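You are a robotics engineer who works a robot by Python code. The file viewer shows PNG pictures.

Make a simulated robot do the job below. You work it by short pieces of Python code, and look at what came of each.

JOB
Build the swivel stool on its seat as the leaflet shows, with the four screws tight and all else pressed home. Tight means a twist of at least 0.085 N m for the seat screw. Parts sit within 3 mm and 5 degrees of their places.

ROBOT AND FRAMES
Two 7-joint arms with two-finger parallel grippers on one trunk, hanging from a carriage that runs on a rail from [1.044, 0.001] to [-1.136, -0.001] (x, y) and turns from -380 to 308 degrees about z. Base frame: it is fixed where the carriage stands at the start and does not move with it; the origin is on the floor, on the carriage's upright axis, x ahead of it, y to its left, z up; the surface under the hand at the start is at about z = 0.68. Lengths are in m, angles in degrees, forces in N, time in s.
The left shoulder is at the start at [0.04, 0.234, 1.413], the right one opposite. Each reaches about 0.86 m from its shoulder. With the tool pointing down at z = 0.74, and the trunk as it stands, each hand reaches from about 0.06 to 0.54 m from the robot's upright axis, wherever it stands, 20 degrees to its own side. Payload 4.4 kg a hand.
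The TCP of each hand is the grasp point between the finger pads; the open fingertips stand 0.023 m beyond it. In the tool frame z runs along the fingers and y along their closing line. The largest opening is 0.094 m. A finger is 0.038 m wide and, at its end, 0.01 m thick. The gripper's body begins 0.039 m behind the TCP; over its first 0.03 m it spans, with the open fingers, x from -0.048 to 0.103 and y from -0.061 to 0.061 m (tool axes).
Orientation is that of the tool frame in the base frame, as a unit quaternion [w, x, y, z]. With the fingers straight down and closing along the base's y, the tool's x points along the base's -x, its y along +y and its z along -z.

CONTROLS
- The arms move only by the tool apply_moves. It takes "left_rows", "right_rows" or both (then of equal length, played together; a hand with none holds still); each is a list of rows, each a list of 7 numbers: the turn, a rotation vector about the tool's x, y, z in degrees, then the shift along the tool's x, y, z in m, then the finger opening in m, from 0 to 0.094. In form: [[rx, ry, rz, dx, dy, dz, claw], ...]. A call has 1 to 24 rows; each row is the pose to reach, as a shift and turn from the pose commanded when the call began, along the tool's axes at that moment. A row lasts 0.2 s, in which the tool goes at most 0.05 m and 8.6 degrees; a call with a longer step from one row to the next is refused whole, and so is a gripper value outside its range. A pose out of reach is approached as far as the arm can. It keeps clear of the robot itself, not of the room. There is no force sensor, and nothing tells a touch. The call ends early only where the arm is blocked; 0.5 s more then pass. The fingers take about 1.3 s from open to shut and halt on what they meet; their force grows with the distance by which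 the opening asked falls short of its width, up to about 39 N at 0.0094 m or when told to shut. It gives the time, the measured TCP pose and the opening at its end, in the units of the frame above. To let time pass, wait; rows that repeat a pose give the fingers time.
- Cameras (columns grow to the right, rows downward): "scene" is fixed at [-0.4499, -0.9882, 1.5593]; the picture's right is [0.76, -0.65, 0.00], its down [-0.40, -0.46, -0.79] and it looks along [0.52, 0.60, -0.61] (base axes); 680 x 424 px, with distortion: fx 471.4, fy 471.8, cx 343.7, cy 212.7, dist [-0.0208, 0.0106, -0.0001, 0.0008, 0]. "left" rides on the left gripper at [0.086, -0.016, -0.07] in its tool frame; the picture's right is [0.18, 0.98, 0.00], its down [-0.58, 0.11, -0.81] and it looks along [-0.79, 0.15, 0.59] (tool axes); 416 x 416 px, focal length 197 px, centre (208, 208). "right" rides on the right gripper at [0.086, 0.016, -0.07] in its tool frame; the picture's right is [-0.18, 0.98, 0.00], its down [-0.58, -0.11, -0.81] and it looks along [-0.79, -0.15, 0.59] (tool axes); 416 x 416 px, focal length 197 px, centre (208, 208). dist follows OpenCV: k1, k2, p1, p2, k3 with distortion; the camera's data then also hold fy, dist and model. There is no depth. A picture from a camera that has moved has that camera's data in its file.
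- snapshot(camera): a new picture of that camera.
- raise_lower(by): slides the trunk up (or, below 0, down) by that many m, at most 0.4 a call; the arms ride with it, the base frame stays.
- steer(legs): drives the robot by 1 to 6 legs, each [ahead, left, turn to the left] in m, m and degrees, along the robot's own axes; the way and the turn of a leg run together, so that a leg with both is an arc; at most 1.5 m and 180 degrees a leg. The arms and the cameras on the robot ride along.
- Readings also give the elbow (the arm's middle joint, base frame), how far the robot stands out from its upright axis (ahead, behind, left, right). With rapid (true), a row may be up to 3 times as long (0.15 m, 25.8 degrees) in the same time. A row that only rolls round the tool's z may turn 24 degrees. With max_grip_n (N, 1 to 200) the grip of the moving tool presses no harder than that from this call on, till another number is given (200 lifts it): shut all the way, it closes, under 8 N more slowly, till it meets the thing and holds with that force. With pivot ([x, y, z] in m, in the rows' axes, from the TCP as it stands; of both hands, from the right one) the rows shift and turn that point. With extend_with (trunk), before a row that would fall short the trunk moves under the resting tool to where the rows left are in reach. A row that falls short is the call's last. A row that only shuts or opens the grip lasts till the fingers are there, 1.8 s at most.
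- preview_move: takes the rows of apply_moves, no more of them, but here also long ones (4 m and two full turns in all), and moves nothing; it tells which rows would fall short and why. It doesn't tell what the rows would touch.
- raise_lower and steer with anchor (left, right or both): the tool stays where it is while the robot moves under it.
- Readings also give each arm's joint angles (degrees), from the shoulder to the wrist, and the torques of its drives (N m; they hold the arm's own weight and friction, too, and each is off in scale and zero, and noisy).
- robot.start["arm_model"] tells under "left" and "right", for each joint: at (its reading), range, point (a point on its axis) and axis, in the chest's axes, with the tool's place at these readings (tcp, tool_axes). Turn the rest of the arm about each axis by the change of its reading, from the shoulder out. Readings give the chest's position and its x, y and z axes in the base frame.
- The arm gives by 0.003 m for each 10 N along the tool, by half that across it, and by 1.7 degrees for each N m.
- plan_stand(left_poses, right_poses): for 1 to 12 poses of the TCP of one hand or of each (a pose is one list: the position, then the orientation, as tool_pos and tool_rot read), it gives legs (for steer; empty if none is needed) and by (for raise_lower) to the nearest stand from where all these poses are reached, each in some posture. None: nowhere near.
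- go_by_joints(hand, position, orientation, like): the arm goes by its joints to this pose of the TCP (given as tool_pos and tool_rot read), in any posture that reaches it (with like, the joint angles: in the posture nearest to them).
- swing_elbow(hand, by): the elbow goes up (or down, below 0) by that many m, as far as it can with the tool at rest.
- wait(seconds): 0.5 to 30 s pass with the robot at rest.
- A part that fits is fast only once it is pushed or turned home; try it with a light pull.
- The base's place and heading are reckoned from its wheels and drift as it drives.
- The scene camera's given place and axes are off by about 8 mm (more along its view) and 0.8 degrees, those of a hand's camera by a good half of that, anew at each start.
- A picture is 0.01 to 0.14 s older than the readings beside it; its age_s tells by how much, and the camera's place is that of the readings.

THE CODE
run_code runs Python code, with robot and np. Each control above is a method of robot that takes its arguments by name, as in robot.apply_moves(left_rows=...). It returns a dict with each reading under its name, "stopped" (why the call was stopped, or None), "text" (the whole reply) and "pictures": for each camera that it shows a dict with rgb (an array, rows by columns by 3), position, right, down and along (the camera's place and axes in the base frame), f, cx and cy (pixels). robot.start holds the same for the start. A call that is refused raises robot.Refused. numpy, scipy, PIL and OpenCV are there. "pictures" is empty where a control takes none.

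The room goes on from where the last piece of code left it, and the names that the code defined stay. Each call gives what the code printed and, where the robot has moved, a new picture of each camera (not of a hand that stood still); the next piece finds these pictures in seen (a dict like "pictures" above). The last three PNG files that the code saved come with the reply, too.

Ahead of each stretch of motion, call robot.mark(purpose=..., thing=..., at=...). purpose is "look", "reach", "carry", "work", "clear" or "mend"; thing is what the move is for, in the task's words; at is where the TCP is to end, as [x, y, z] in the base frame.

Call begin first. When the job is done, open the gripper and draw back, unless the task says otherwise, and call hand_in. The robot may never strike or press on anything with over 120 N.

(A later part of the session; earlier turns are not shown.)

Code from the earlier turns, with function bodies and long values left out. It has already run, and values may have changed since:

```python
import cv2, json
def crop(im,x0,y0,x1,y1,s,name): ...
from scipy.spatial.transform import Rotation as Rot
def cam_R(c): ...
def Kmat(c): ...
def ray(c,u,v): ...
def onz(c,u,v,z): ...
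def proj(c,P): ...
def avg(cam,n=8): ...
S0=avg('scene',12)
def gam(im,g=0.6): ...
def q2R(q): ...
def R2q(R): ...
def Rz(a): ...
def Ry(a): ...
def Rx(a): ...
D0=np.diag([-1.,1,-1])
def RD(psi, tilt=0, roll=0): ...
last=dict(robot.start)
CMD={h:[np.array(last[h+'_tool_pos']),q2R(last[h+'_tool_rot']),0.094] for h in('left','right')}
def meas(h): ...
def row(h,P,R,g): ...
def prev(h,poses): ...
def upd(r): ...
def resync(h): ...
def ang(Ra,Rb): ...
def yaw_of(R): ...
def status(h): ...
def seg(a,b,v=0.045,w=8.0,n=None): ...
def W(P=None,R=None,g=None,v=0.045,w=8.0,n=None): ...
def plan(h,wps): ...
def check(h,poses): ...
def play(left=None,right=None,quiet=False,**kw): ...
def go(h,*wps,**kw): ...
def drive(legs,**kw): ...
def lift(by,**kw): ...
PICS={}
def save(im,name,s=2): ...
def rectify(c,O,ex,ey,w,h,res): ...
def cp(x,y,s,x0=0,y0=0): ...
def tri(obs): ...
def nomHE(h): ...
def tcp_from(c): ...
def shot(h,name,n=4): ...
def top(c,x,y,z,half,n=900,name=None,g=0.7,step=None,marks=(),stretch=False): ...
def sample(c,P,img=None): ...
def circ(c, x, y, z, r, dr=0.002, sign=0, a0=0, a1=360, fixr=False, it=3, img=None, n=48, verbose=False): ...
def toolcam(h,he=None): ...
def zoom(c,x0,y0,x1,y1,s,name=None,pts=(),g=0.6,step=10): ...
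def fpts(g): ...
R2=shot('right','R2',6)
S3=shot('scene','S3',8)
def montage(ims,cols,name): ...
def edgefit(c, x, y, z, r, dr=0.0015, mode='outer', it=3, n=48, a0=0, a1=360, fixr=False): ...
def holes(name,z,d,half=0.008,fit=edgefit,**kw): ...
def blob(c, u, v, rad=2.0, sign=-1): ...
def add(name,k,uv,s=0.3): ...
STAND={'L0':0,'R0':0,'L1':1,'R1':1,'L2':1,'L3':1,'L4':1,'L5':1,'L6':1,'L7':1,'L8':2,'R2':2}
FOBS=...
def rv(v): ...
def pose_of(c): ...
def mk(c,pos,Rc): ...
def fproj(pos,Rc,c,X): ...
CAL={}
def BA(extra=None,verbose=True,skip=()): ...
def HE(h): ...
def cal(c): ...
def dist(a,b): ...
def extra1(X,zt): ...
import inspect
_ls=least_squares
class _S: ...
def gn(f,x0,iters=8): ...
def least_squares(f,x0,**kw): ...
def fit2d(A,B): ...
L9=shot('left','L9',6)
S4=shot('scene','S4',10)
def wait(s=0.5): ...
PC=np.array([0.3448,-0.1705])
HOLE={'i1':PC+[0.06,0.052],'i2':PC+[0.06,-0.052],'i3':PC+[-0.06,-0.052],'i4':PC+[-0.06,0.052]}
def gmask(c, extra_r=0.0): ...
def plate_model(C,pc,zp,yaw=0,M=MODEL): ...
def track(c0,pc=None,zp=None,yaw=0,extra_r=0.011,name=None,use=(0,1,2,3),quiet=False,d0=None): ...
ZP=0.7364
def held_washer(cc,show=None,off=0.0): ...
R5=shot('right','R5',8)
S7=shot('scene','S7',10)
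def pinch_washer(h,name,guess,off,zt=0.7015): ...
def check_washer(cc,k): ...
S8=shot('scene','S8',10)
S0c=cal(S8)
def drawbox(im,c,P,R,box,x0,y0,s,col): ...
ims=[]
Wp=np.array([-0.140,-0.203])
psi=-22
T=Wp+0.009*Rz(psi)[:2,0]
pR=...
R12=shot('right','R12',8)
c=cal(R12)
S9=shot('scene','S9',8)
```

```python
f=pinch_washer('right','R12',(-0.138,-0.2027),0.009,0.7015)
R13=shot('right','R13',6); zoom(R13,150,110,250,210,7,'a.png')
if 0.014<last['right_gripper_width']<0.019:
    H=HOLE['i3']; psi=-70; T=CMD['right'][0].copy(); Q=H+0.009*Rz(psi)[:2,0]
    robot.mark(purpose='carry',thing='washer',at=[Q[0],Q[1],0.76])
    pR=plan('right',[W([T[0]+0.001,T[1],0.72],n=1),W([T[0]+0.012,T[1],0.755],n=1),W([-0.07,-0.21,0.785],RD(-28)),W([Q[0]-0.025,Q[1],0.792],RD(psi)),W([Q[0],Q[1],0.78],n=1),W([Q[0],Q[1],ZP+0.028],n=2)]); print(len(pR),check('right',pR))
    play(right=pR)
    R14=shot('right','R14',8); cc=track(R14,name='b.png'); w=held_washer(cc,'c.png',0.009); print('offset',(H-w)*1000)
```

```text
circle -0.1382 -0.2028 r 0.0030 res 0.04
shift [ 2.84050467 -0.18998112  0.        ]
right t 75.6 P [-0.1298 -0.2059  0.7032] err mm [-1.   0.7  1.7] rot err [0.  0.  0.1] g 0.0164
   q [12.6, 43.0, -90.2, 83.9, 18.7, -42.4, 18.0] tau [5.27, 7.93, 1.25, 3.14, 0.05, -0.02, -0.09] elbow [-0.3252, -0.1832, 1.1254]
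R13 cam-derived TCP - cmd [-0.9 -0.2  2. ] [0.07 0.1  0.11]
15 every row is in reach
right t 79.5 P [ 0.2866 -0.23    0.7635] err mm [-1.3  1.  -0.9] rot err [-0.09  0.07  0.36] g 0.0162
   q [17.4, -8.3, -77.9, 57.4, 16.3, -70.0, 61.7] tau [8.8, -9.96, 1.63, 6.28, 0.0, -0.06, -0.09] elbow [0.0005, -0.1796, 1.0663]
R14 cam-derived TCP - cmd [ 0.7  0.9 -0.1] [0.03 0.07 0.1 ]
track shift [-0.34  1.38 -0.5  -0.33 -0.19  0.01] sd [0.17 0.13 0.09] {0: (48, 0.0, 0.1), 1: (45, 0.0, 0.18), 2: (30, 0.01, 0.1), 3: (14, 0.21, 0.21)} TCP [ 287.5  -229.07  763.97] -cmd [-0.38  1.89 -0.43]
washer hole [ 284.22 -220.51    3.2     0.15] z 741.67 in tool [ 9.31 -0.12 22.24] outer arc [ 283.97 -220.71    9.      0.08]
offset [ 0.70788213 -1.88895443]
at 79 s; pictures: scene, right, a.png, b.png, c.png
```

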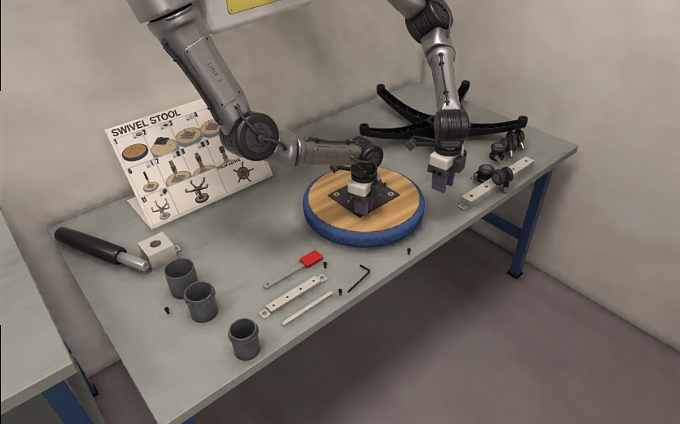

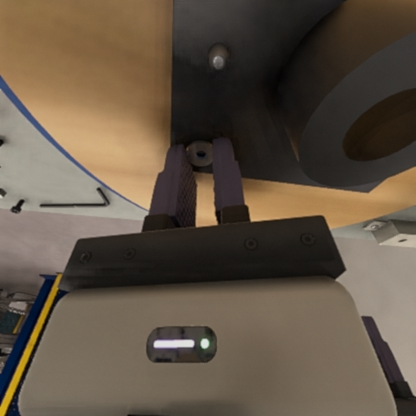

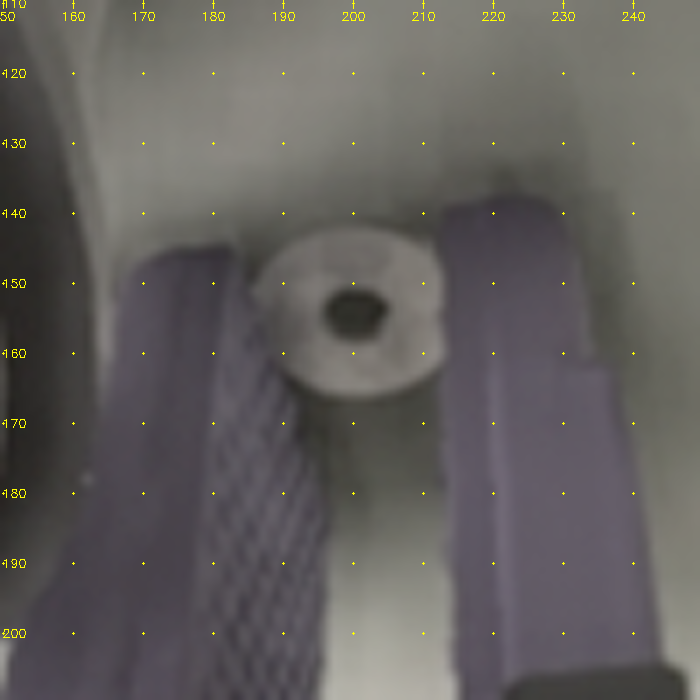

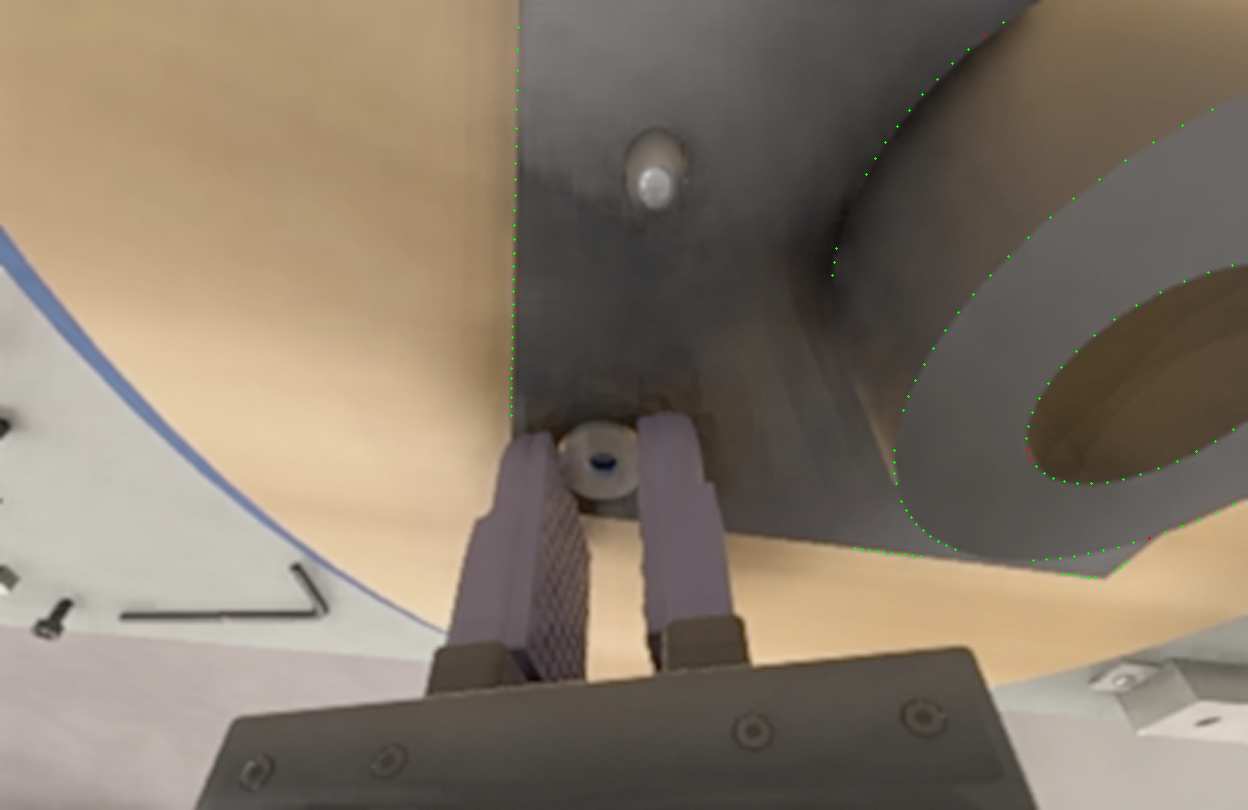

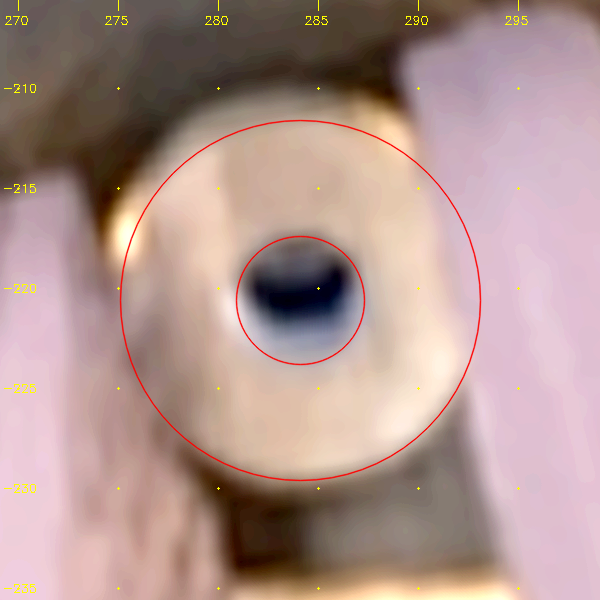

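```python
d=H-w; T=CMD['right'][0].copy(); T[:2]+=d; zc=T[2]-(cc['Pt'][2]-ZP-0.0243)-0.0008
go('right',W([T[0],T[1],zc+0.003],n=1),W([T[0],T[1],zc],n=2))
R15=shot('right','R15',8); cc=track(R15); w=held_washer(cc,'b.png',0.009); print('offset',(H-w)*1000)
```

```text
right t 80.4 P [ 0.2873 -0.2317  0.7615] err mm [-1.3  1.1  1.2] rot err [-0.09  0.07  0.36] g 0.0162
   q [20.5, -8.5, -83.5, 55.8, 21.1, -68.0, 64.7] tau [8.24, -8.6, 2.08, 5.49, 0.06, -0.19, -0.1] elbow [0.0014, -0.194, 1.0733]
R15 cam-derived TCP - cmd [-0.2 -1.2  1.2] [ 0.03 -0.08  0.08]
track shift [ 0.88  1.56 -1.42 -0.38 -0.15  0.03] sd [0.16 0.13 0.09] {0: (45, -0.0, 0.1), 1: (43, -0.01, 0.11), 2: (26, -0.0, 0.11), 3: (13, 0.3, 0.4)} TCP [ 288.97 -231.81  760.74] -cmd [0.39 1.04 0.41]
washer hole [ 285.56 -223.44    3.2     0.11] z 738.44 in tool [ 9.21 -0.31 22.23] outer arc [ 285.44 -223.53    9.      0.08]
offset [-0.69628834  0.9840673 ]
at 80 s; pictures: scene, right, b.png
```

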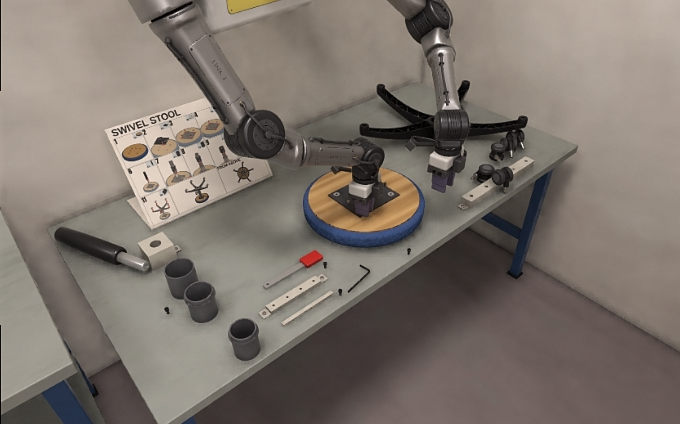

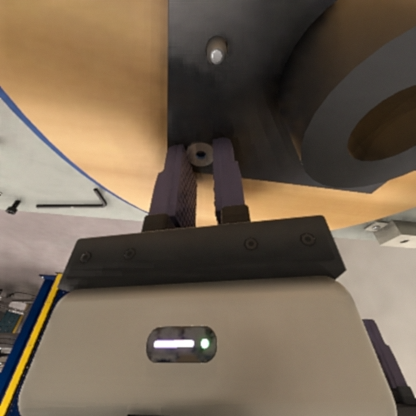

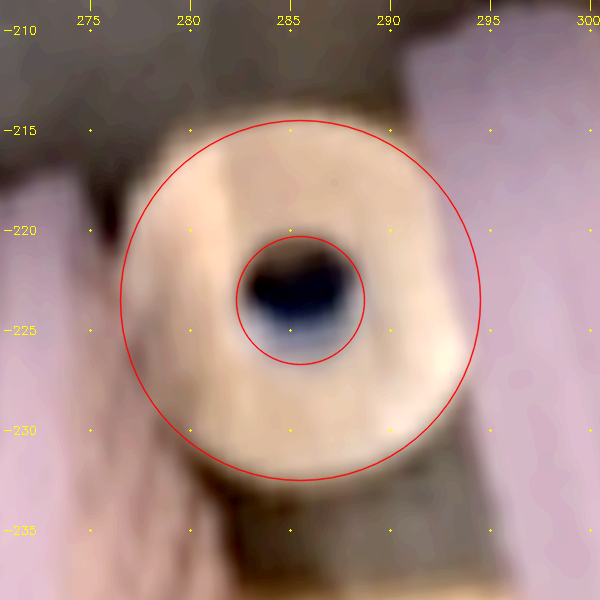

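```python
T=CMD['right'][0].copy(); T[:2]+=(H-w)*0.95
go('right',W([T[0],T[1],T[2]+0.0015],n=1),W([T[0],T[1],T[2]],n=1))
R16=shot('right','R16',8); cc=track(R16); w=held_washer(cc,None,0.009); print('offset',(H-w)*1000)
if np.linalg.norm(H-w)<0.0005:
    robot.mark(purpose='clear',thing='washer',at=[T[0],T[1],0.82])
    go('right',W(g=0.026,n=1),W(n=2),W([T[0],T[1],0.785],v=0.015),W([T[0]-0.03,T[1]+0.005,0.82],g=0.03,v=0.025))
    R17=shot('right','R17',8); cc=track(R17,extra_r=0); montage([check_washer(cc,'i3'),check_washer(cc,'i2')],2,'a.png')
```

```text
right t 81.0 P [ 0.2878 -0.2315  0.7608] err mm [-0.1  0.4  0.5] rot err [-0.09  0.07  0.36] g 0.0162
   q [20.4, -8.3, -83.5, 56.1, 21.0, -68.1, 64.7] tau [8.66, -9.12, 2.06, 4.91, -0.01, 0.14, -0.11] elbow [-0.0027, -0.1963, 1.0726]
R16 cam-derived TCP - cmd [0.3 0.5 1. ] [0.07 0.06 0.12]
track shift [-0.28  0.95 -0.96 -0.42 -0.15  0.01] sd [0.18 0.13 0.09] {0: (43, -0.01, 0.11), 1: (44, -0.0, 0.12), 2: (26, 0.01, 0.08), 3: (12, 0.31, 0.31)} TCP [ 287.92 -231.04  760.75] -cmd [-0.01  0.87  0.42]
washer hole [ 284.42 -222.64    3.2     0.11] z 738.45 in tool [ 9.26 -0.35 22.23] outer arc [ 284.34 -222.77    9.      0.07]
offset [0.42106045 0.20778391]
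right t 83.5 P [ 0.2565 -0.2281  0.8208] err mm [-1.4 -1.2  0.8] rot err [-0.07 -0.09  0.36] g 0.0302
   q [20.9, 1.1, -83.3, 78.6, 21.2, -80.6, 68.9] tau [9.9, -7.77, 2.71, 6.35, 0.11, -0.19, -0.1] elbow [-0.0586, -0.2131, 1.0614]
R17 cam-derived TCP - cmd [-0.3  0.1  0.7] [ 0.11 -0.1   0.11]
track shift [-0.69  1.96 -0.66 -0.54 -0.22  0.09] sd [0.18 0.23 0.17] {0: (126, 0.0, 0.1), 1: (47, 0.0, 0.1), 2: (45, 0.1, 0.1), 3: (14, 0.14, 0.29)} TCP [ 256.78 -226.19  820.94] -cmd [-1.15  0.72  0.94]
washer at i3 rim off [-0.09 -0.71] hole off [-0.13 -0.83]
washer at i2 rim off [ 1.21 -0.67] hole off [ 1.23 -0.94]
at 84 s; pictures: scene, right, a.png
```

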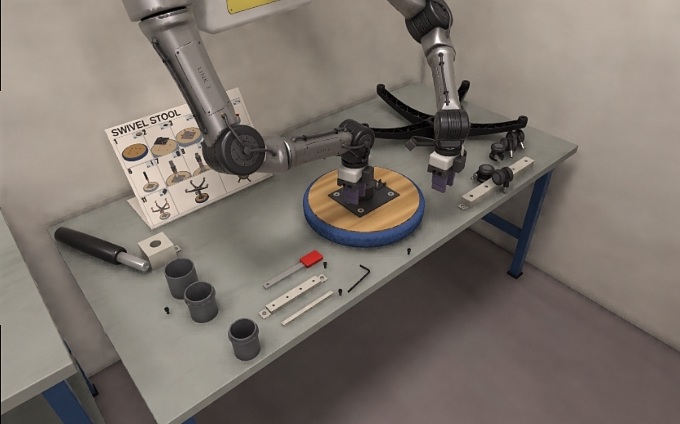

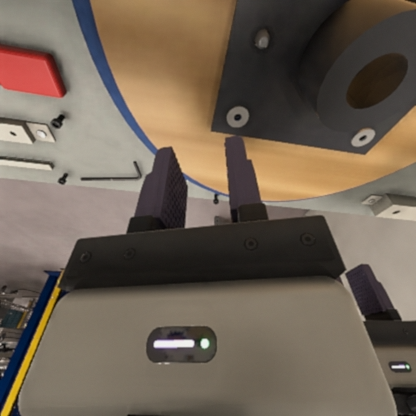

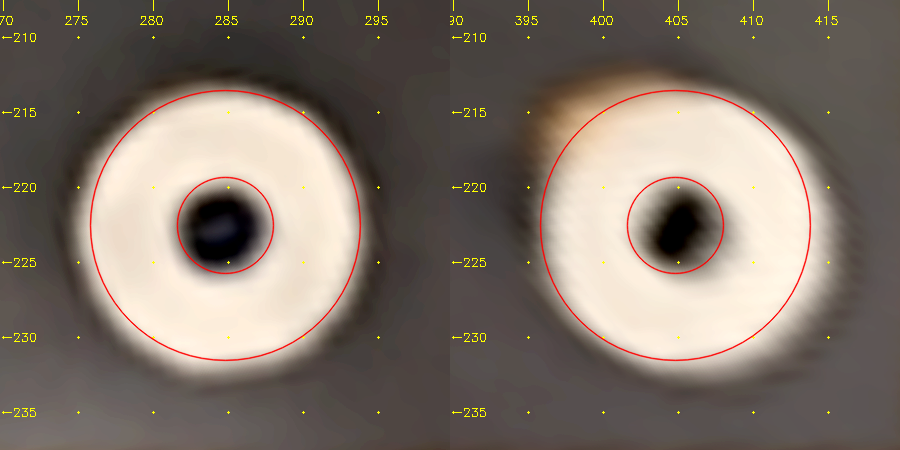

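```python
src=inspect.getsource(track) if False else None
_track=track
def track_loose(c0,**kw):
    # two passes: the first pass's rotation becomes the second's prior
    c=dict(c0); cc=_track(c0,quiet=True,**kw); return cc
names=dict(L11=0,L13=0,L17=0.011,L20=0,L23=0.011,L26=0,R8=0.011,R11=0,R14=0.011,R15=0.011,R17=0)
def recal(names,iters=3):
    global PC,ZP,PYAW
    for it in range(iters):
        TR={n:_track(PICS[n],extra_r=e,quiet=True,yaw=PYAW) for n,e in names.items()}
        NH={h:nomHE(h) for h in('left','right')}; cen=np.array([*PC,ZP])
        def f(x):
            r=[]; he={h:(NH[h][0]+x[i:i+3]/1000,NH[h][1]@rv(x[i+3:i+6])) for h,i in(('left',0),('right',6))}
            dR=rv([x[21],x[22],x[15]])
            for n,cc in TR.items():
                P,R=pose_of(PICS[n]); t,Rc=he[PICS[n]['hand']]
                r.append((P+R@t-(dR@(cc['position']-cen)+cen+x[12:15]/1000))*1000/0.6)
                r.append(np.degrees(Rot.from_matrix(R@Rc@(dR@cam_R(cc)).T).as_rotvec())/0.08)
            fg=x[16:19]
            for h in FOBS:
                Xf=np.array([[sx*fg[0]/1000,sy*(g/2+fg[1]/1000),fg[2]/1000] for (sx,sy,g),_ in FOBS[h]])
                r.append((fproj(*he[h],dict(f=197.2,cx=208,cy=208),Xf)-np.array([u for _,u in FOBS[h]])).ravel()/0.5)
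            r.append((fg-[19,0,23])/[1,0.5,0.3]); r.append(x[:12]/[3,3,3,.4,.4,.4,4,4,4,.4,.4,.4]); r.append(x[19:23]/0.05)
            return np.concatenate(r)
        s=_ls(f,np.r_[CAL['left'],CAL['right'],0,0,0,0,CAL['fing'],0,0,0,0]); x=s.x
        CAL['left'],CAL['right'],CAL['fing']=x[:6].copy(),x[6:12].copy(),x[16:19].copy()
        PC=PC+x[12:14]/1000; ZP+=x[14]/1000; PYAW+=x[15]
        print(x.round(2),'rms',np.sqrt((s.fun**2).mean()).round(2))
PYAW=0.0; print(CAL['left'],CAL['right']); CAL_old=dict(CAL)
recal(names,4)
print(PC,ZP,PYAW)
def track(c0,**kw): return _track(c0,yaw=PYAW,**kw)
def setholes():
    global HOLE
    HOLE={k:PC+Rz(PYAW)[:2,:2]@np.array(v) for k,v in dict(i1=(0.06,0.052),i2=(0.06,-0.052),i3=(-0.06,-0.052),i4=(-0.06,0.052)).items()}
setholes()
for n,ks in(('L20',['i1']),('L26',['i2']),('R11',['i4','i1']),('R17',['i3','i2'])):
    cc=track(PICS[n],extra_r=0)
    for k in ks: check_washer(cc,k)
for n in('L19','L25','R10','R16'): cc=track(PICS[n]); print('   contact height',round((cc['Pt'][2]-ZP)*1000,2))
```

```text
[-1.83639811  0.92523197  2.04543102  0.05904801  0.06478031  0.06202935] [ 0.4923589   2.16118861 -6.31039049 -0.12554417  0.248216    0.17180783]
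[-1.95  1.04  2.31 -0.02  0.02  0.08  1.06  1.84 -5.76 -0.45  0.41  0.14 -0.39 -0.71  0.15  0.09 18.07  0.54 23.01 -0.   -0.    0.03  0.03] rms 0.91
[-1.71  1.08  2.17 -0.05 -0.01  0.09  1.32  1.88 -5.84 -0.5   0.42  0.13 -0.05  0.2   0.18 -0.03 18.12  0.63 23.01 -0.    0.    0.02  0.04] rms 0.67
[-1.68  1.1   2.19 -0.06 -0.02  0.1   1.36  1.88 -5.8  -0.53  0.42  0.12 -0.    0.01 -0.01 -0.01 18.12  0.63 23.01 -0.   -0.    0.02  0.03] rms 0.64
[-1.67  1.09  2.2  -0.07 -0.02  0.1   1.39  1.88 -5.78 -0.55  0.43  0.12 -0.    0.01 -0.   -0.   18.12  0.63 23.01 -0.   -0.    0.02  0.03] rms 0.63
[ 0.34435183 -0.17099477] 0.7367278350579772 0.05677393695793106
track shift [-0.61  0.12  0.23 -0.   -0.03 -0.03] sd [0.19 0.11 0.12] {0: (82, 0.0, 0.1), 1: (71, 0.0, 0.1), 2: (45, 0.2, 0.2), 3: (30, 0.3, 0.5)} TCP [ 401.5  -122.67  814.44] -cmd [-0.33  1.11 -0.56]
washer at i1 rim off [ 0.44 -0.23] hole off [ 0.38 -0.02]
track shift [ 0.46 -0.3   0.19  0.01 -0.02  0.01] sd [0.16 0.15 0.22] {0: (101, 0.0, 0.1), 1: (43, -0.2, 0.3), 2: (23, 0.1, 0.1), 3: (4, 0.45, 0.45)} TCP [ 417.89 -216.6   835.6 ] -cmd [-0.45 -0.18  0.6 ]
washer at i2 rim off [-0.08 -0.44] hole off [ 0.03 -0.41]
track shift [-0.76  0.41 -0.02 -0.01 -0.04  0.03] sd [0.24 0.15 0.2 ] {0: (190, 0.0, 0.1), 1: (36, 0.0, 0.1), 2: (16, 0.45, 0.45), 3: (21, -0.1, 0.3)} TCP [ 270.68 -145.6   824.12] -cmd [-1.51 -0.11 -0.88]
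washer at i4 rim off [-0.11 -0.05] hole off [-0.19  0.14]
washer at i1 rim off [ 0.89 -0.16] hole off [ 0.83 -0.03]
track shift [-0.62  0.49  0.28 -0.1  -0.08  0.01] sd [0.17 0.2  0.17] {0: (126, 0.0, 0.1), 1: (47, -0.0, 0.1), 2: (45, 0.1, 0.1), 3: (14, 0.15, 0.3)} TCP [ 256.54 -227.11  821.19] -cmd [-1.38 -0.2   1.19]
washer at i3 rim off [-0.07 -0.74] hole off [-0.12 -0.87]
washer at i2 rim off [ 1.21 -0.61] hole off [ 1.24 -0.89]
track shift [-0.11 -1.17 -0.72 -0.01  0.01  0.  ] sd [0.12 0.09 0.09] {0: (32, -0.1, 0.1), 1: (37, -0.0, 0.19), 2: (29, 0.19, 0.19), 3: (29, 0.3, 0.6)} TCP [ 404.64 -119.39  760.64] -cmd [-0.19  0.38  1.04]
   contact height 23.91
track shift [ 0.48 -1.17  0.26 -0.01 -0.05  0.01] sd [0.12 0.11 0.12] {0: (18, 0.1, 0.1), 1: (34, -0.1, 0.3), 2: (20, -0.0, 0.11), 3: (2, 0.7, 0.7)} TCP [ 405.13 -227.66  761.09] -cmd [-1.2   0.76  0.41]
   contact height 24.36
track shift [-0.24 -0.52 -0.06  0.    0.01  0.03] sd [0.21 0.15 0.2 ] {0: (102, -0.0, 0.1), 3: (4, 0.5, 0.5)} TCP [ 286.86 -125.52  760.94] -cmd [-0.33 -0.03  1.31]
   contact height 24.21
track shift [-0.25 -0.48 -0.08 -0.01 -0.02 -0.01] sd [0.09 0.11 0.08] {0: (43, -0.0, 0.11), 1: (44, -0.0, 0.15), 2: (26, 0.0, 0.1), 3: (12, 0.25, 0.3)} TCP [ 287.75 -231.93  760.99] -cmd [-0.17 -0.02  0.65]
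   contact height 24.26
at 84 s; pictures: none, as the robot has not moved
```

```python
S0c=cal(S0); s1=onz(S0c,166.2,309.3,0.695); print(s1)
sL=np.array([0.3037,-0.3929]); sR=s1[:2]
robot.mark(purpose='reach',thing='seat screw',at=[sL[0],sL[1],0.7165])
pL=plan('left',[W([sL[0]+0.01,sL[1]-0.002,0.775],RD(14),0.024),W([*sL,0.733],RD(18),v=0.015)])
pR=plan('right',[W([-0.255,-0.157,0.812],RD(-3),0.024),W([*sR,0.785],RD(0),n=1),W([*sR,0.735],v=0.018)])
print(check('left',pL+[([*sL,0.715],RD(18),0.02)]),check('right',pR+[([*sR,0.715],RD(0),0.02)]))
play(left=pL,right=pR)
L27=shot('left','L27',8); R18=shot('right','R18',8)
montage([top(cal(L27),*sL,0.698,0.025,600),top(cal(L27),*sL,0.680,0.025,600),top(cal(R18),*sR,0.698,0.025,600),top(cal(R18),*sR,0.680,0.025,600)],2,'a.png')
```

```text
[-0.2746072  -0.15616025  0.695     ]
every row is in reach every row is in reach
left t 87.2 P [ 0.3045 -0.3939  0.7327] err mm [ 0.8 -1.  -0.3] rot err [ 0.24 -0.08  0.06] g 0.0242
   q [23.4, 10.8, -58.6, 53.5, 29.6, -61.0, 138.1] tau [14.55, -1.1, 5.37, 4.46, 0.05, 0.11, 0.0] elbow [0.4259, -0.1507, 1.0783]
right t 87.2 P [-0.2753 -0.1557  0.7367] err mm [-0.7  0.5  1.7] rot err [ 0.11 -0.11  0.11] g 0.0242
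   q [19.6, 58.2, -111.3, 88.4, 2.8, -28.0, 18.3] tau [3.67, 12.43, -0.19, 2.68, 0.09, -0.24, -0.09] elbow [-0.3937, -0.1948, 1.2024]
L27 cam-derived TCP - cmd [-2.2 -0.3  0.6] [0.23 0.03 0.17]
R18 cam-derived TCP - cmd [ 0.1 -0.5  1.2] [0.03 0.03 0.24]
at 87 s; pictures: scene, right, left, a.png
```

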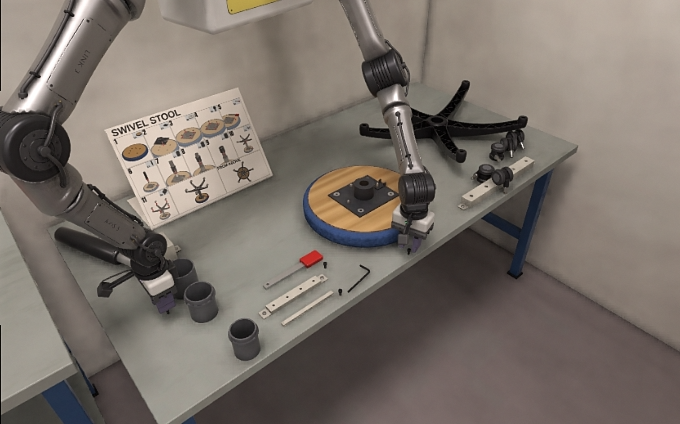

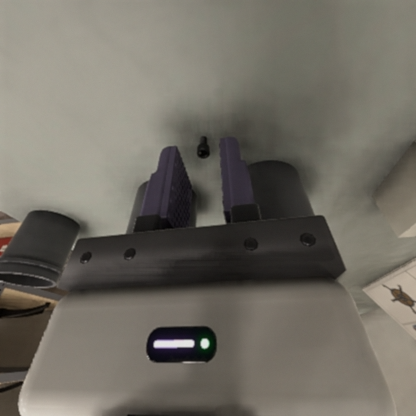

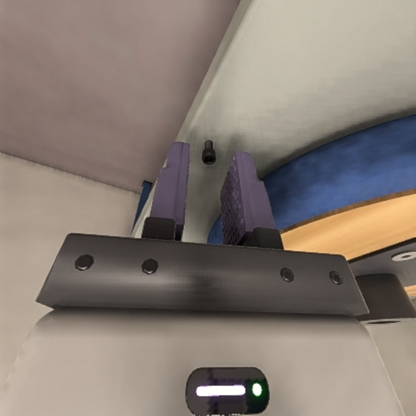

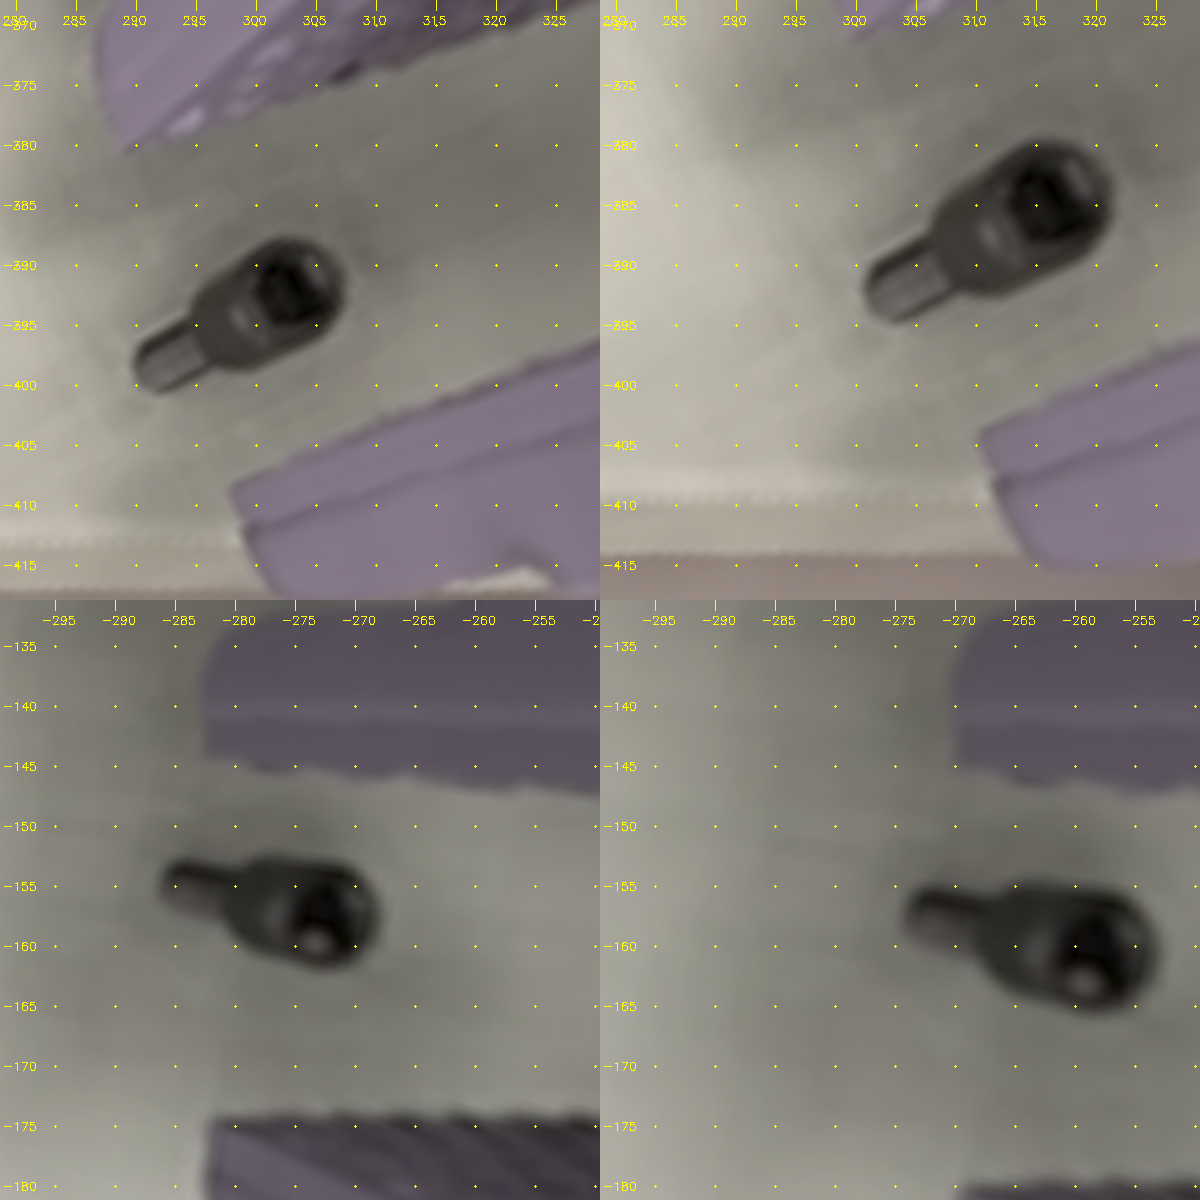

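```python
def screw_head(c,guess,z=0.6978,verbose=True):
    ps=np.degrees(np.arctan2(*(np.array(guess)[:2]-c['position'][:2])[::-1]))
    return circ(c,guess[0],guess[1],z,0.0047,dr=0.002,sign=1,a0=ps-100,a1=ps+100,fixr=True,verbose=verbose)[:2]
ps={}
for h,nm,gs in(('left','L27',(0.3027,-0.3923)),('right','R18',(-0.2726,-0.1573))):
    c=cal(PICS[nm]); f=screw_head(c,gs); P,R=pose_of(PICS[nm]); T=CMD[h][0].copy(); T[:2]+=f-P[:2]; dz=P[2]-CMD[h][0][2]; print(h,(T-CMD[h][0])*1000,dz)
    ps[h]=plan(h,[W([T[0],T[1],0.725],g=0.02,n=1),W([T[0],T[1],0.7162-0.5*dz],n=2),W(n=1)])
play(**ps)
L28=shot('left','L28',8); R19=shot('right','R19',8); ims=[]
for nm,gs in(('L28',(0.3027,-0.3923)),('R19',(-0.2726,-0.1573))):
    c=cal(PICS[nm]); f=screw_head(c,gs); P,R=pose_of(PICS[nm]); print(nm,'head in tool',(R.T@(np.array([*f,0.6978])-P)*1000).round(2))
    ims.append(top(c,*f,0.6978,0.025,600,marks=[(*f,0.0047),(*P[:2],0.0005)]))
montage(ims,2,'a.png')
```

```text
circle 0.3029 -0.3922 r 0.0047 res 0.05
left [-0.14030682  1.32885936  0.        ] 0.0001655030261845658
circle -0.2726 -0.1574 r 0.0047 res 0.08
right [ 2.33365884 -1.26485639  0.        ] 0.0014253657149571053
left t 88.9 P [ 0.3034 -0.3917  0.7178] err mm [-0.2 -0.1  1.7] rot err [0.34 0.05 0.06] g 0.0196
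   q [23.7, 8.8, -58.4, 47.8, 29.7, -57.6, 136.3] tau [14.89, -1.71, 4.64, 3.96, 0.12, 0.2, 0.05] elbow [0.4129, -0.1552, 1.076]
right t 88.9 P [-0.2726 -0.1579  0.7165] err mm [-0.3 -0.5  1. ] rot err [ 0.   -0.11  0.11] g 0.0212
   q [18.5, 55.3, -110.6, 83.5, 3.0, -26.1, 18.6] tau [3.76, 11.31, -0.43, 2.56, 0.11, -0.22, -0.09] elbow [-0.3852, -0.1928, 1.1848]
L28 cam-derived TCP - cmd [ 0.6 -0.1  0.3] [0.2  0.12 0.  ]
R19 cam-derived TCP - cmd [ 0.5 -0.6  0.6] [ 0.07 -0.03  0.09]
circle 0.3041 -0.3923 r 0.0047 res 0.05
L28 head in tool [-0.08 -0.78 19.29]
circle -0.2725 -0.1575 r 0.0047 res 0.08
R19 head in tool [ 0.36  0.44 18.52]
at 89 s; pictures: scene, right, left, a.png
```

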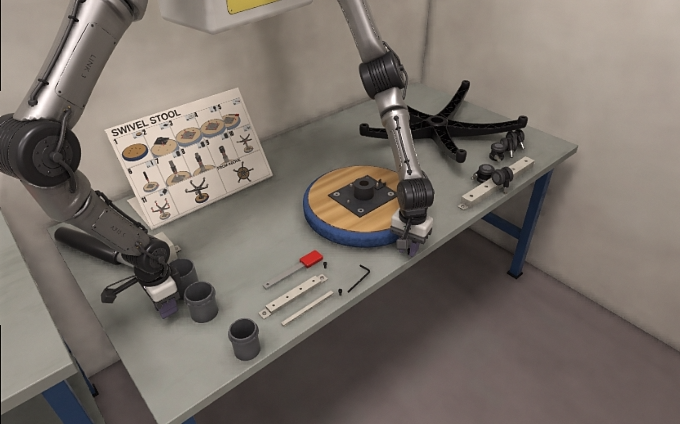

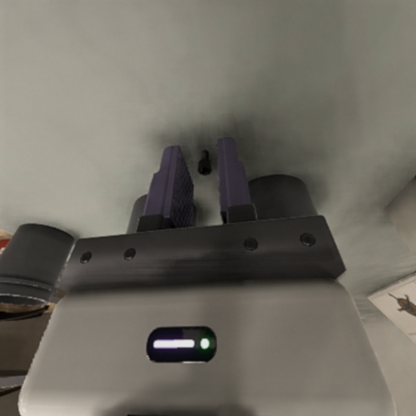

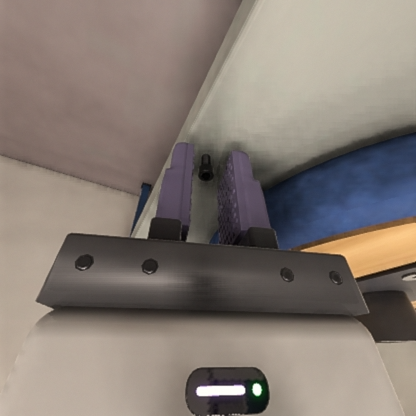

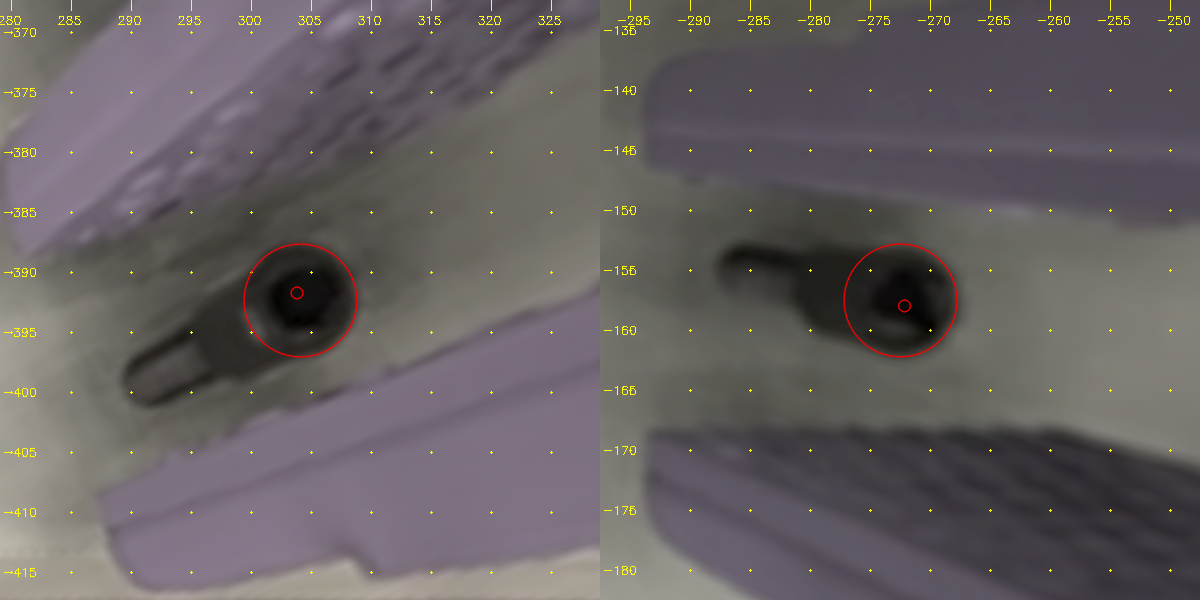

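```python
TL=CMD['left'][0]+CMD['left'][1]@np.array([0,-0.0006,0.0005]); TR=CMD['right'][0]+CMD['right'][1]@np.array([0,0.0003,0])
play(left=plan('left',[W(TL,g=0.014,n=1),W(g=0.0,n=1)]),right=plan('right',[W(TR,g=0.014,n=1),W(g=0.0,n=1)]),max_grip_n=20)
L29=shot('left','L29',6); R20=shot('right','R20',6)
robot.mark(purpose='carry',thing='seat screw',at=[*HOLE['i2'],0.77])
if 0.006<last['left_gripper_width']<0.011 and 0.006<last['right_gripper_width']<0.011:
    H=HOLE['i2']
    pL=plan('left',[W(TL+[0,0,0.02],n=1),W(TL+[0.004,0.008,0.06],n=1),W([0.33,-0.34,0.80]),W([H[0]-0.005,H[1]-0.012,0.803],RD(18)),W([*H,0.792],n=1),W([*H,0.7795],n=2)])
    pR=plan('right',[W(TR+[0,0,0.02],n=1),W(TR+[0,0,0.1]),W([-0.02,-0.22,0.825],RD(50))])
    print(check('left',pL),check('right',pR)); play(left=pL,right=pR)
    L30=shot('left','L30',10); R21=shot('right','R21',10); cc=track(L30,extra_r=0.006,name='b.png')
    montage([zoom(c,175,130,235,200,10,g=0.5) for c in(L29,L30,R20,R21)],2,'a.png')
```

```text
left t 90.1 P [ 0.3039 -0.3913  0.7156] err mm [ 0.2  0.8 -0. ] rot err [ 0.36 -0.06  0.06] g 0.0089
   q [23.8, 8.6, -58.3, 47.4, 29.8, -57.4, 136.1] tau [14.79, -1.39, 4.66, 3.51, 0.12, 0.15, -0.06] elbow [0.4159, -0.1582, 1.0736]
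right t 90.1 P [-0.272  -0.1568  0.7169] err mm [0.3 0.3 1.4] rot err [ 0.11 -0.11  0.11] g 0.0083
   q [18.3, 55.3, -110.5, 83.6, 2.8, -26.2, 18.7] tau [2.91, 12.2, 0.22, 2.32, -0.06, -0.2, -0.02] elbow [-0.3843, -0.1951, 1.1853]
L29 cam-derived TCP - cmd [-0.9  0.6 -0.4] [0.28 0.05 0.12]
R20 cam-derived TCP - cmd [-0.1 -0.2  1.6] [0.07 0.   0.2 ]
every row is in reach every row is in reach
left t 92.6 P [ 0.4042 -0.2213  0.7798] err mm [-0.2  1.6  0.3] rot err [0.11 0.02 0.06] g 0.0089
   q [3.9, 39.5, -56.9, 94.2, 26.7, -64.2, 148.4] tau [7.23, 6.45, 5.82, 4.69, 0.15, 0.09, -0.07] elbow [0.5761, 0.0038, 1.1071]
right t 92.6 P [-0.0223 -0.2207  0.8267] err mm [-2.3 -0.7  1.7] rot err [-0.05  0.1   0.16] g 0.0083
   q [44.2, 36.5, -122.4, 109.8, 24.6, -60.5, -25.4] tau [9.94, 3.32, 3.13, 5.38, -0.05, -0.13, -0.02] elbow [-0.2705, -0.3199, 1.1733]
L30 cam-derived TCP - cmd [-0.1  0.5  0.8] [0.01 0.09 0.17]
R21 cam-derived TCP - cmd [-0.8 -0.2  1.7] [-0.08  0.25  0.01]
track shift [-0.05 -1.5  -0.82  0.24 -0.01  0.04] sd [0.15 0.12 0.12] {0: (52, -0.1, 0.1), 1: (56, 0.0, 0.1), 2: (41, 0.01, 0.1), 3: (29, 0.3, 0.3)} TCP [ 404.19 -223.05  779.41] -cmd [-0.21 -0.12 -0.09]
at 93 s; pictures: scene, right, left, b.png, a.png
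```

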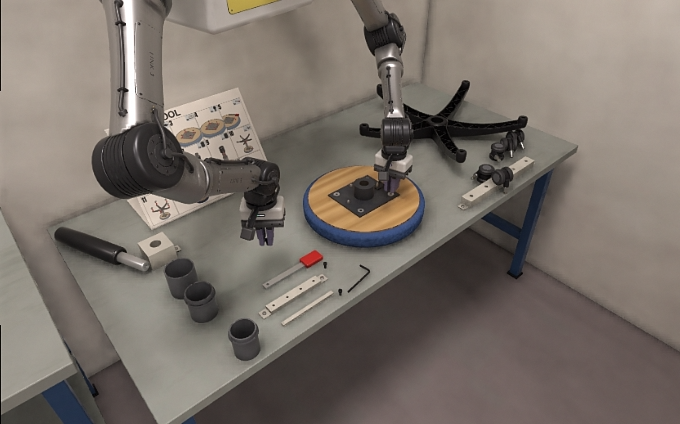

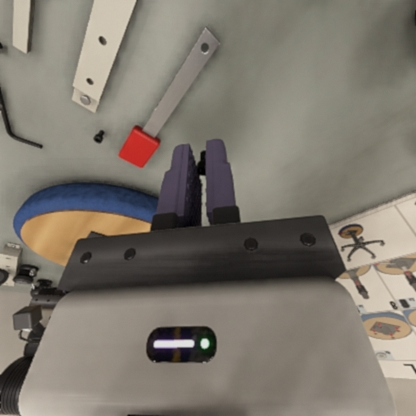

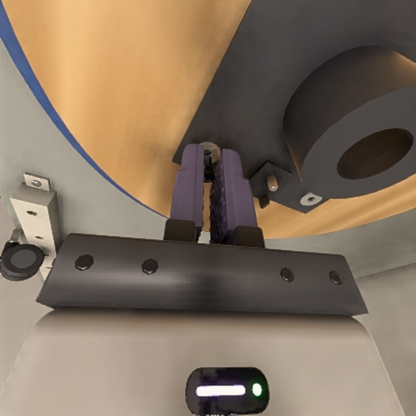

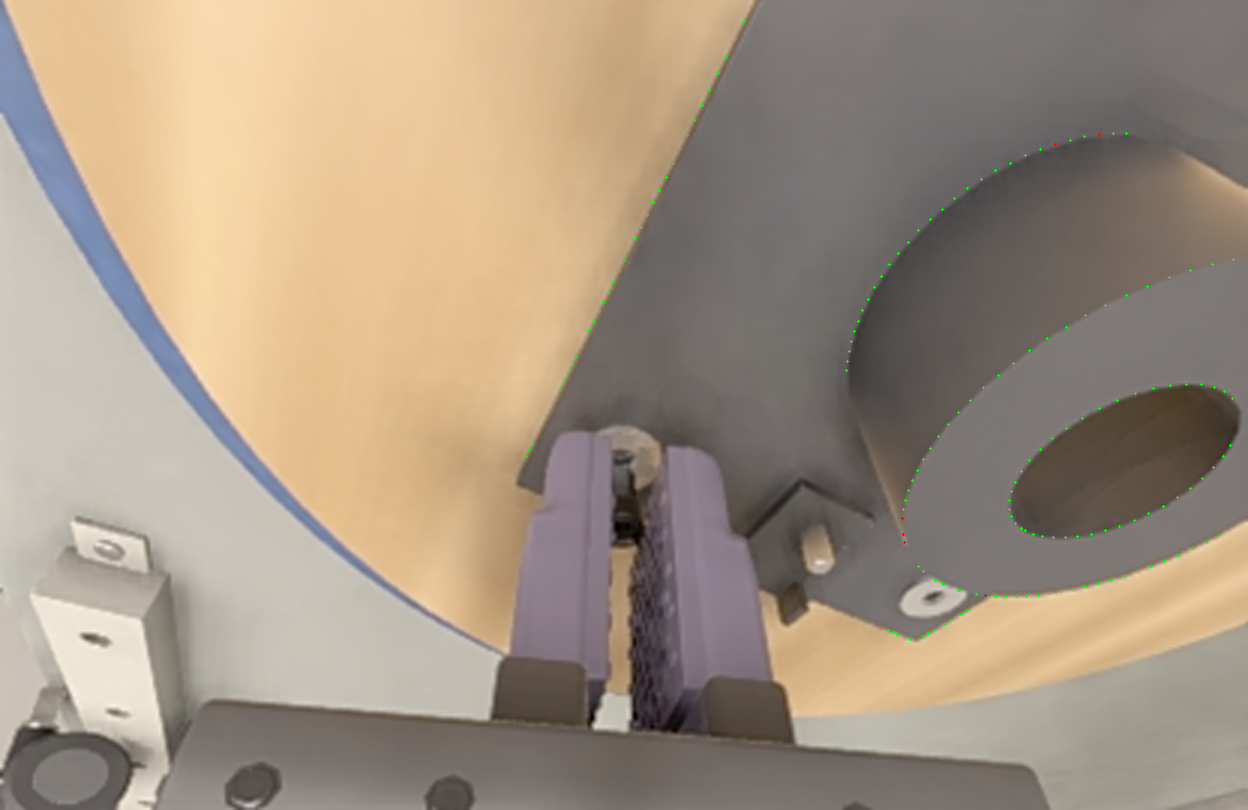

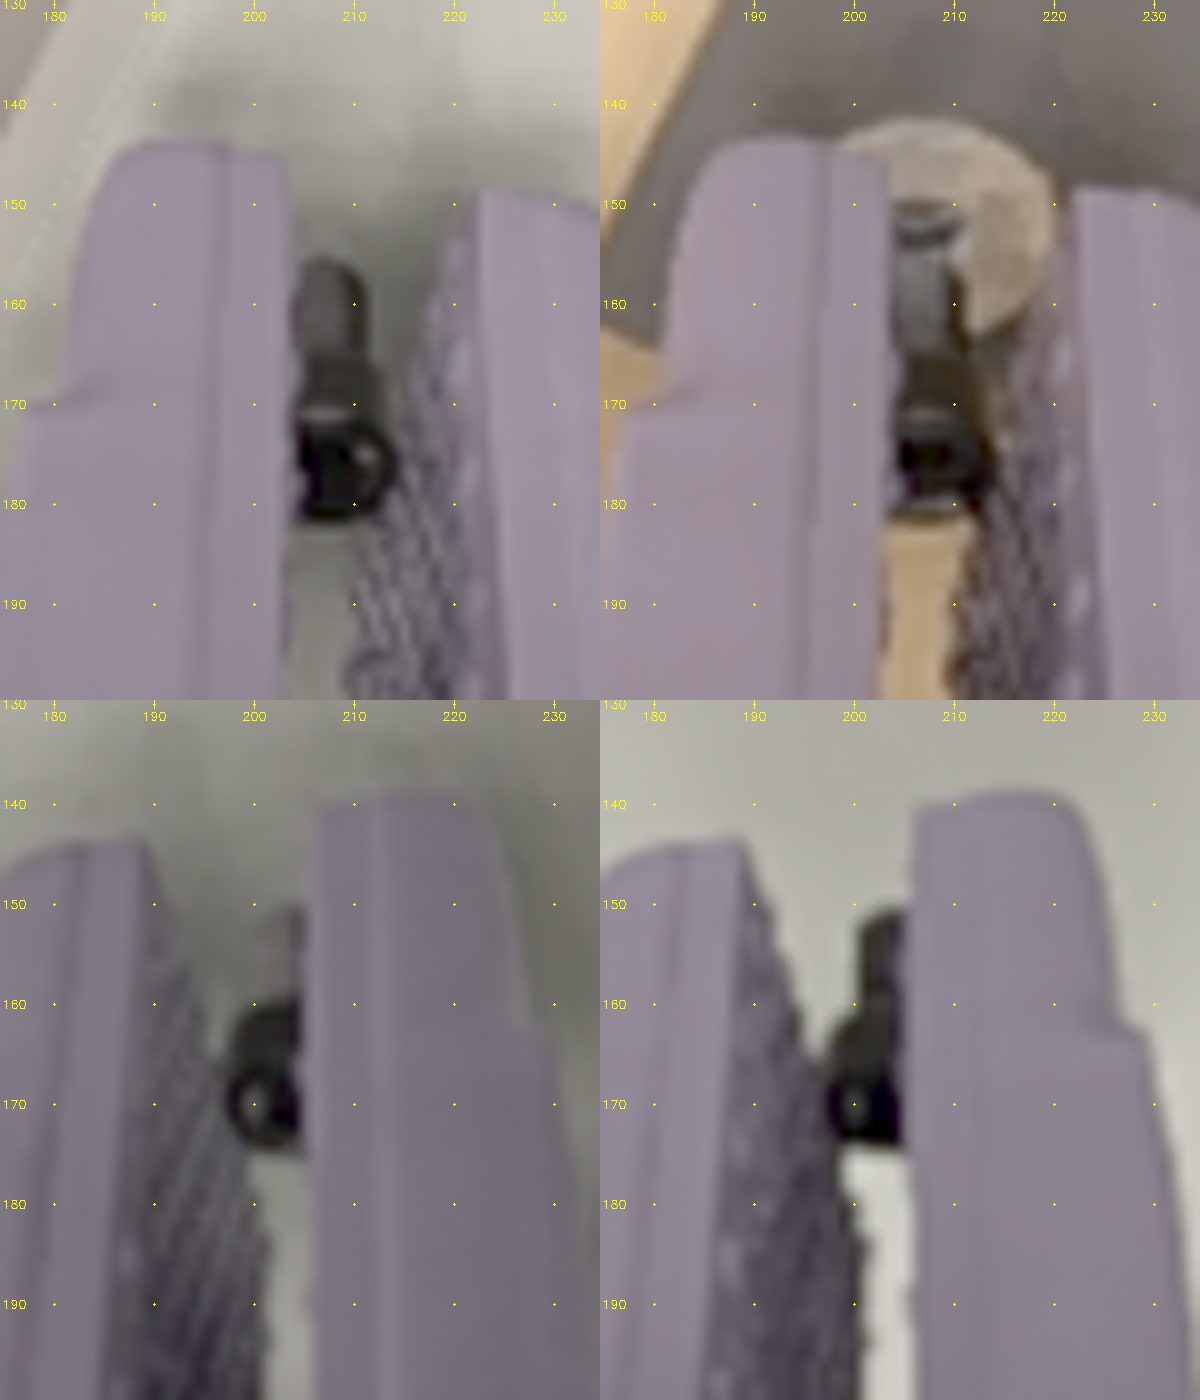

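```python
def tip_tool(c0,zt,guess=(0,0)):
    # fit the screw's tip (near arc) in the tool frame
    h=c0['hand']; t,Rc=HE(h); R=D0; c=mk(c0,R@t,R@Rc)
    ps=np.degrees(np.arctan2(-c['position'][1],-c['position'][0])); s=1 if h=='left' else -1
    a0,a1=(ps+100,ps+215) if h=='left' else (ps+145,ps+260)
    f=circ(c,-guess[0],guess[1],-zt,0.0027,dr=0.0015,sign=1,a0=a0,a1=a1,fixr=True,n=24)
    return np.array([-f[0],f[1],zt]),top(c,f[0],f[1],-zt,0.012,500,marks=[f,(0,0,0.0003)],g=0.5,stretch=True)
tL,a=tip_tool(L29,0.0360); tR,b=tip_tool(R21,0.0372); print(tL*1000,tR*1000)
tip=cc['Pt']+cc['Rt']@tL; print('tip',tip*1000,'hole',H*1000,'above washer',(tip[2]-ZP-0.0016)*1000)
w=circ(cc,*H,ZP+0.0016,0.009,dr=0.002,sign=-1,a0=130,a1=225,fixr=True,verbose=True)
T=CMD['left'][0].copy(); T[:2]+=H-tip[:2]; T[2]-=tip[2]-ZP-0.0016-0.001
go('left',W(T,n=2),W(n=1))
L31=shot('left','L31',10); cc=track(L31,extra_r=0.006); tip=cc['Pt']+cc['Rt']@tL; print('tip-hole',(tip-[*H,ZP+0.0016])*1000)
montage([a,b,top(cc,*H,ZP+0.0016,0.012,500,marks=[(*H,0.0032),(*H,0.009)],stretch=True)],3,'a.png')
```

```text
[-0.78860209  0.1301485  36.        ] [-1.77824044 -0.50151272 37.2       ]
tip [ 404.87359731 -222.49352447  743.4135553 ] hole [ 404.40332295 -222.93529142] above washer 5.0857202384525975
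circle 0.4045 -0.2228 r 0.0090 res 0.07
left t 93.3 P [ 0.4036 -0.2226  0.7757] err mm [-0.3  0.8  0.3] rot err [0.21 0.15 0.06] g 0.0089
   q [4.0, 38.9, -57.0, 93.3, 26.6, -63.8, 148.1] tau [7.39, 5.95, 5.76, 4.67, 0.06, 0.21, -0.07] elbow [0.5741, -0.0005, 1.1085]
L31 cam-derived TCP - cmd [0.3 1.6 0.8] [0.15 0.07 0.15]
track shift [-1.02 -2.27 -0.3   0.09 -0.02  0.08] sd [0.22 0.12 0.13] {0: (45, -0.09, 0.11), 1: (58, 0.05, 0.15), 2: (39, 0.1, 0.1), 3: (29, 0.3, 0.3)} TCP [ 402.87 -224.22  775.74] -cmd [-1.07 -0.84  0.33]
tip-hole [-0.88314605 -0.74558454  1.41582739]
at 93 s; pictures: scene, left, a.png
```

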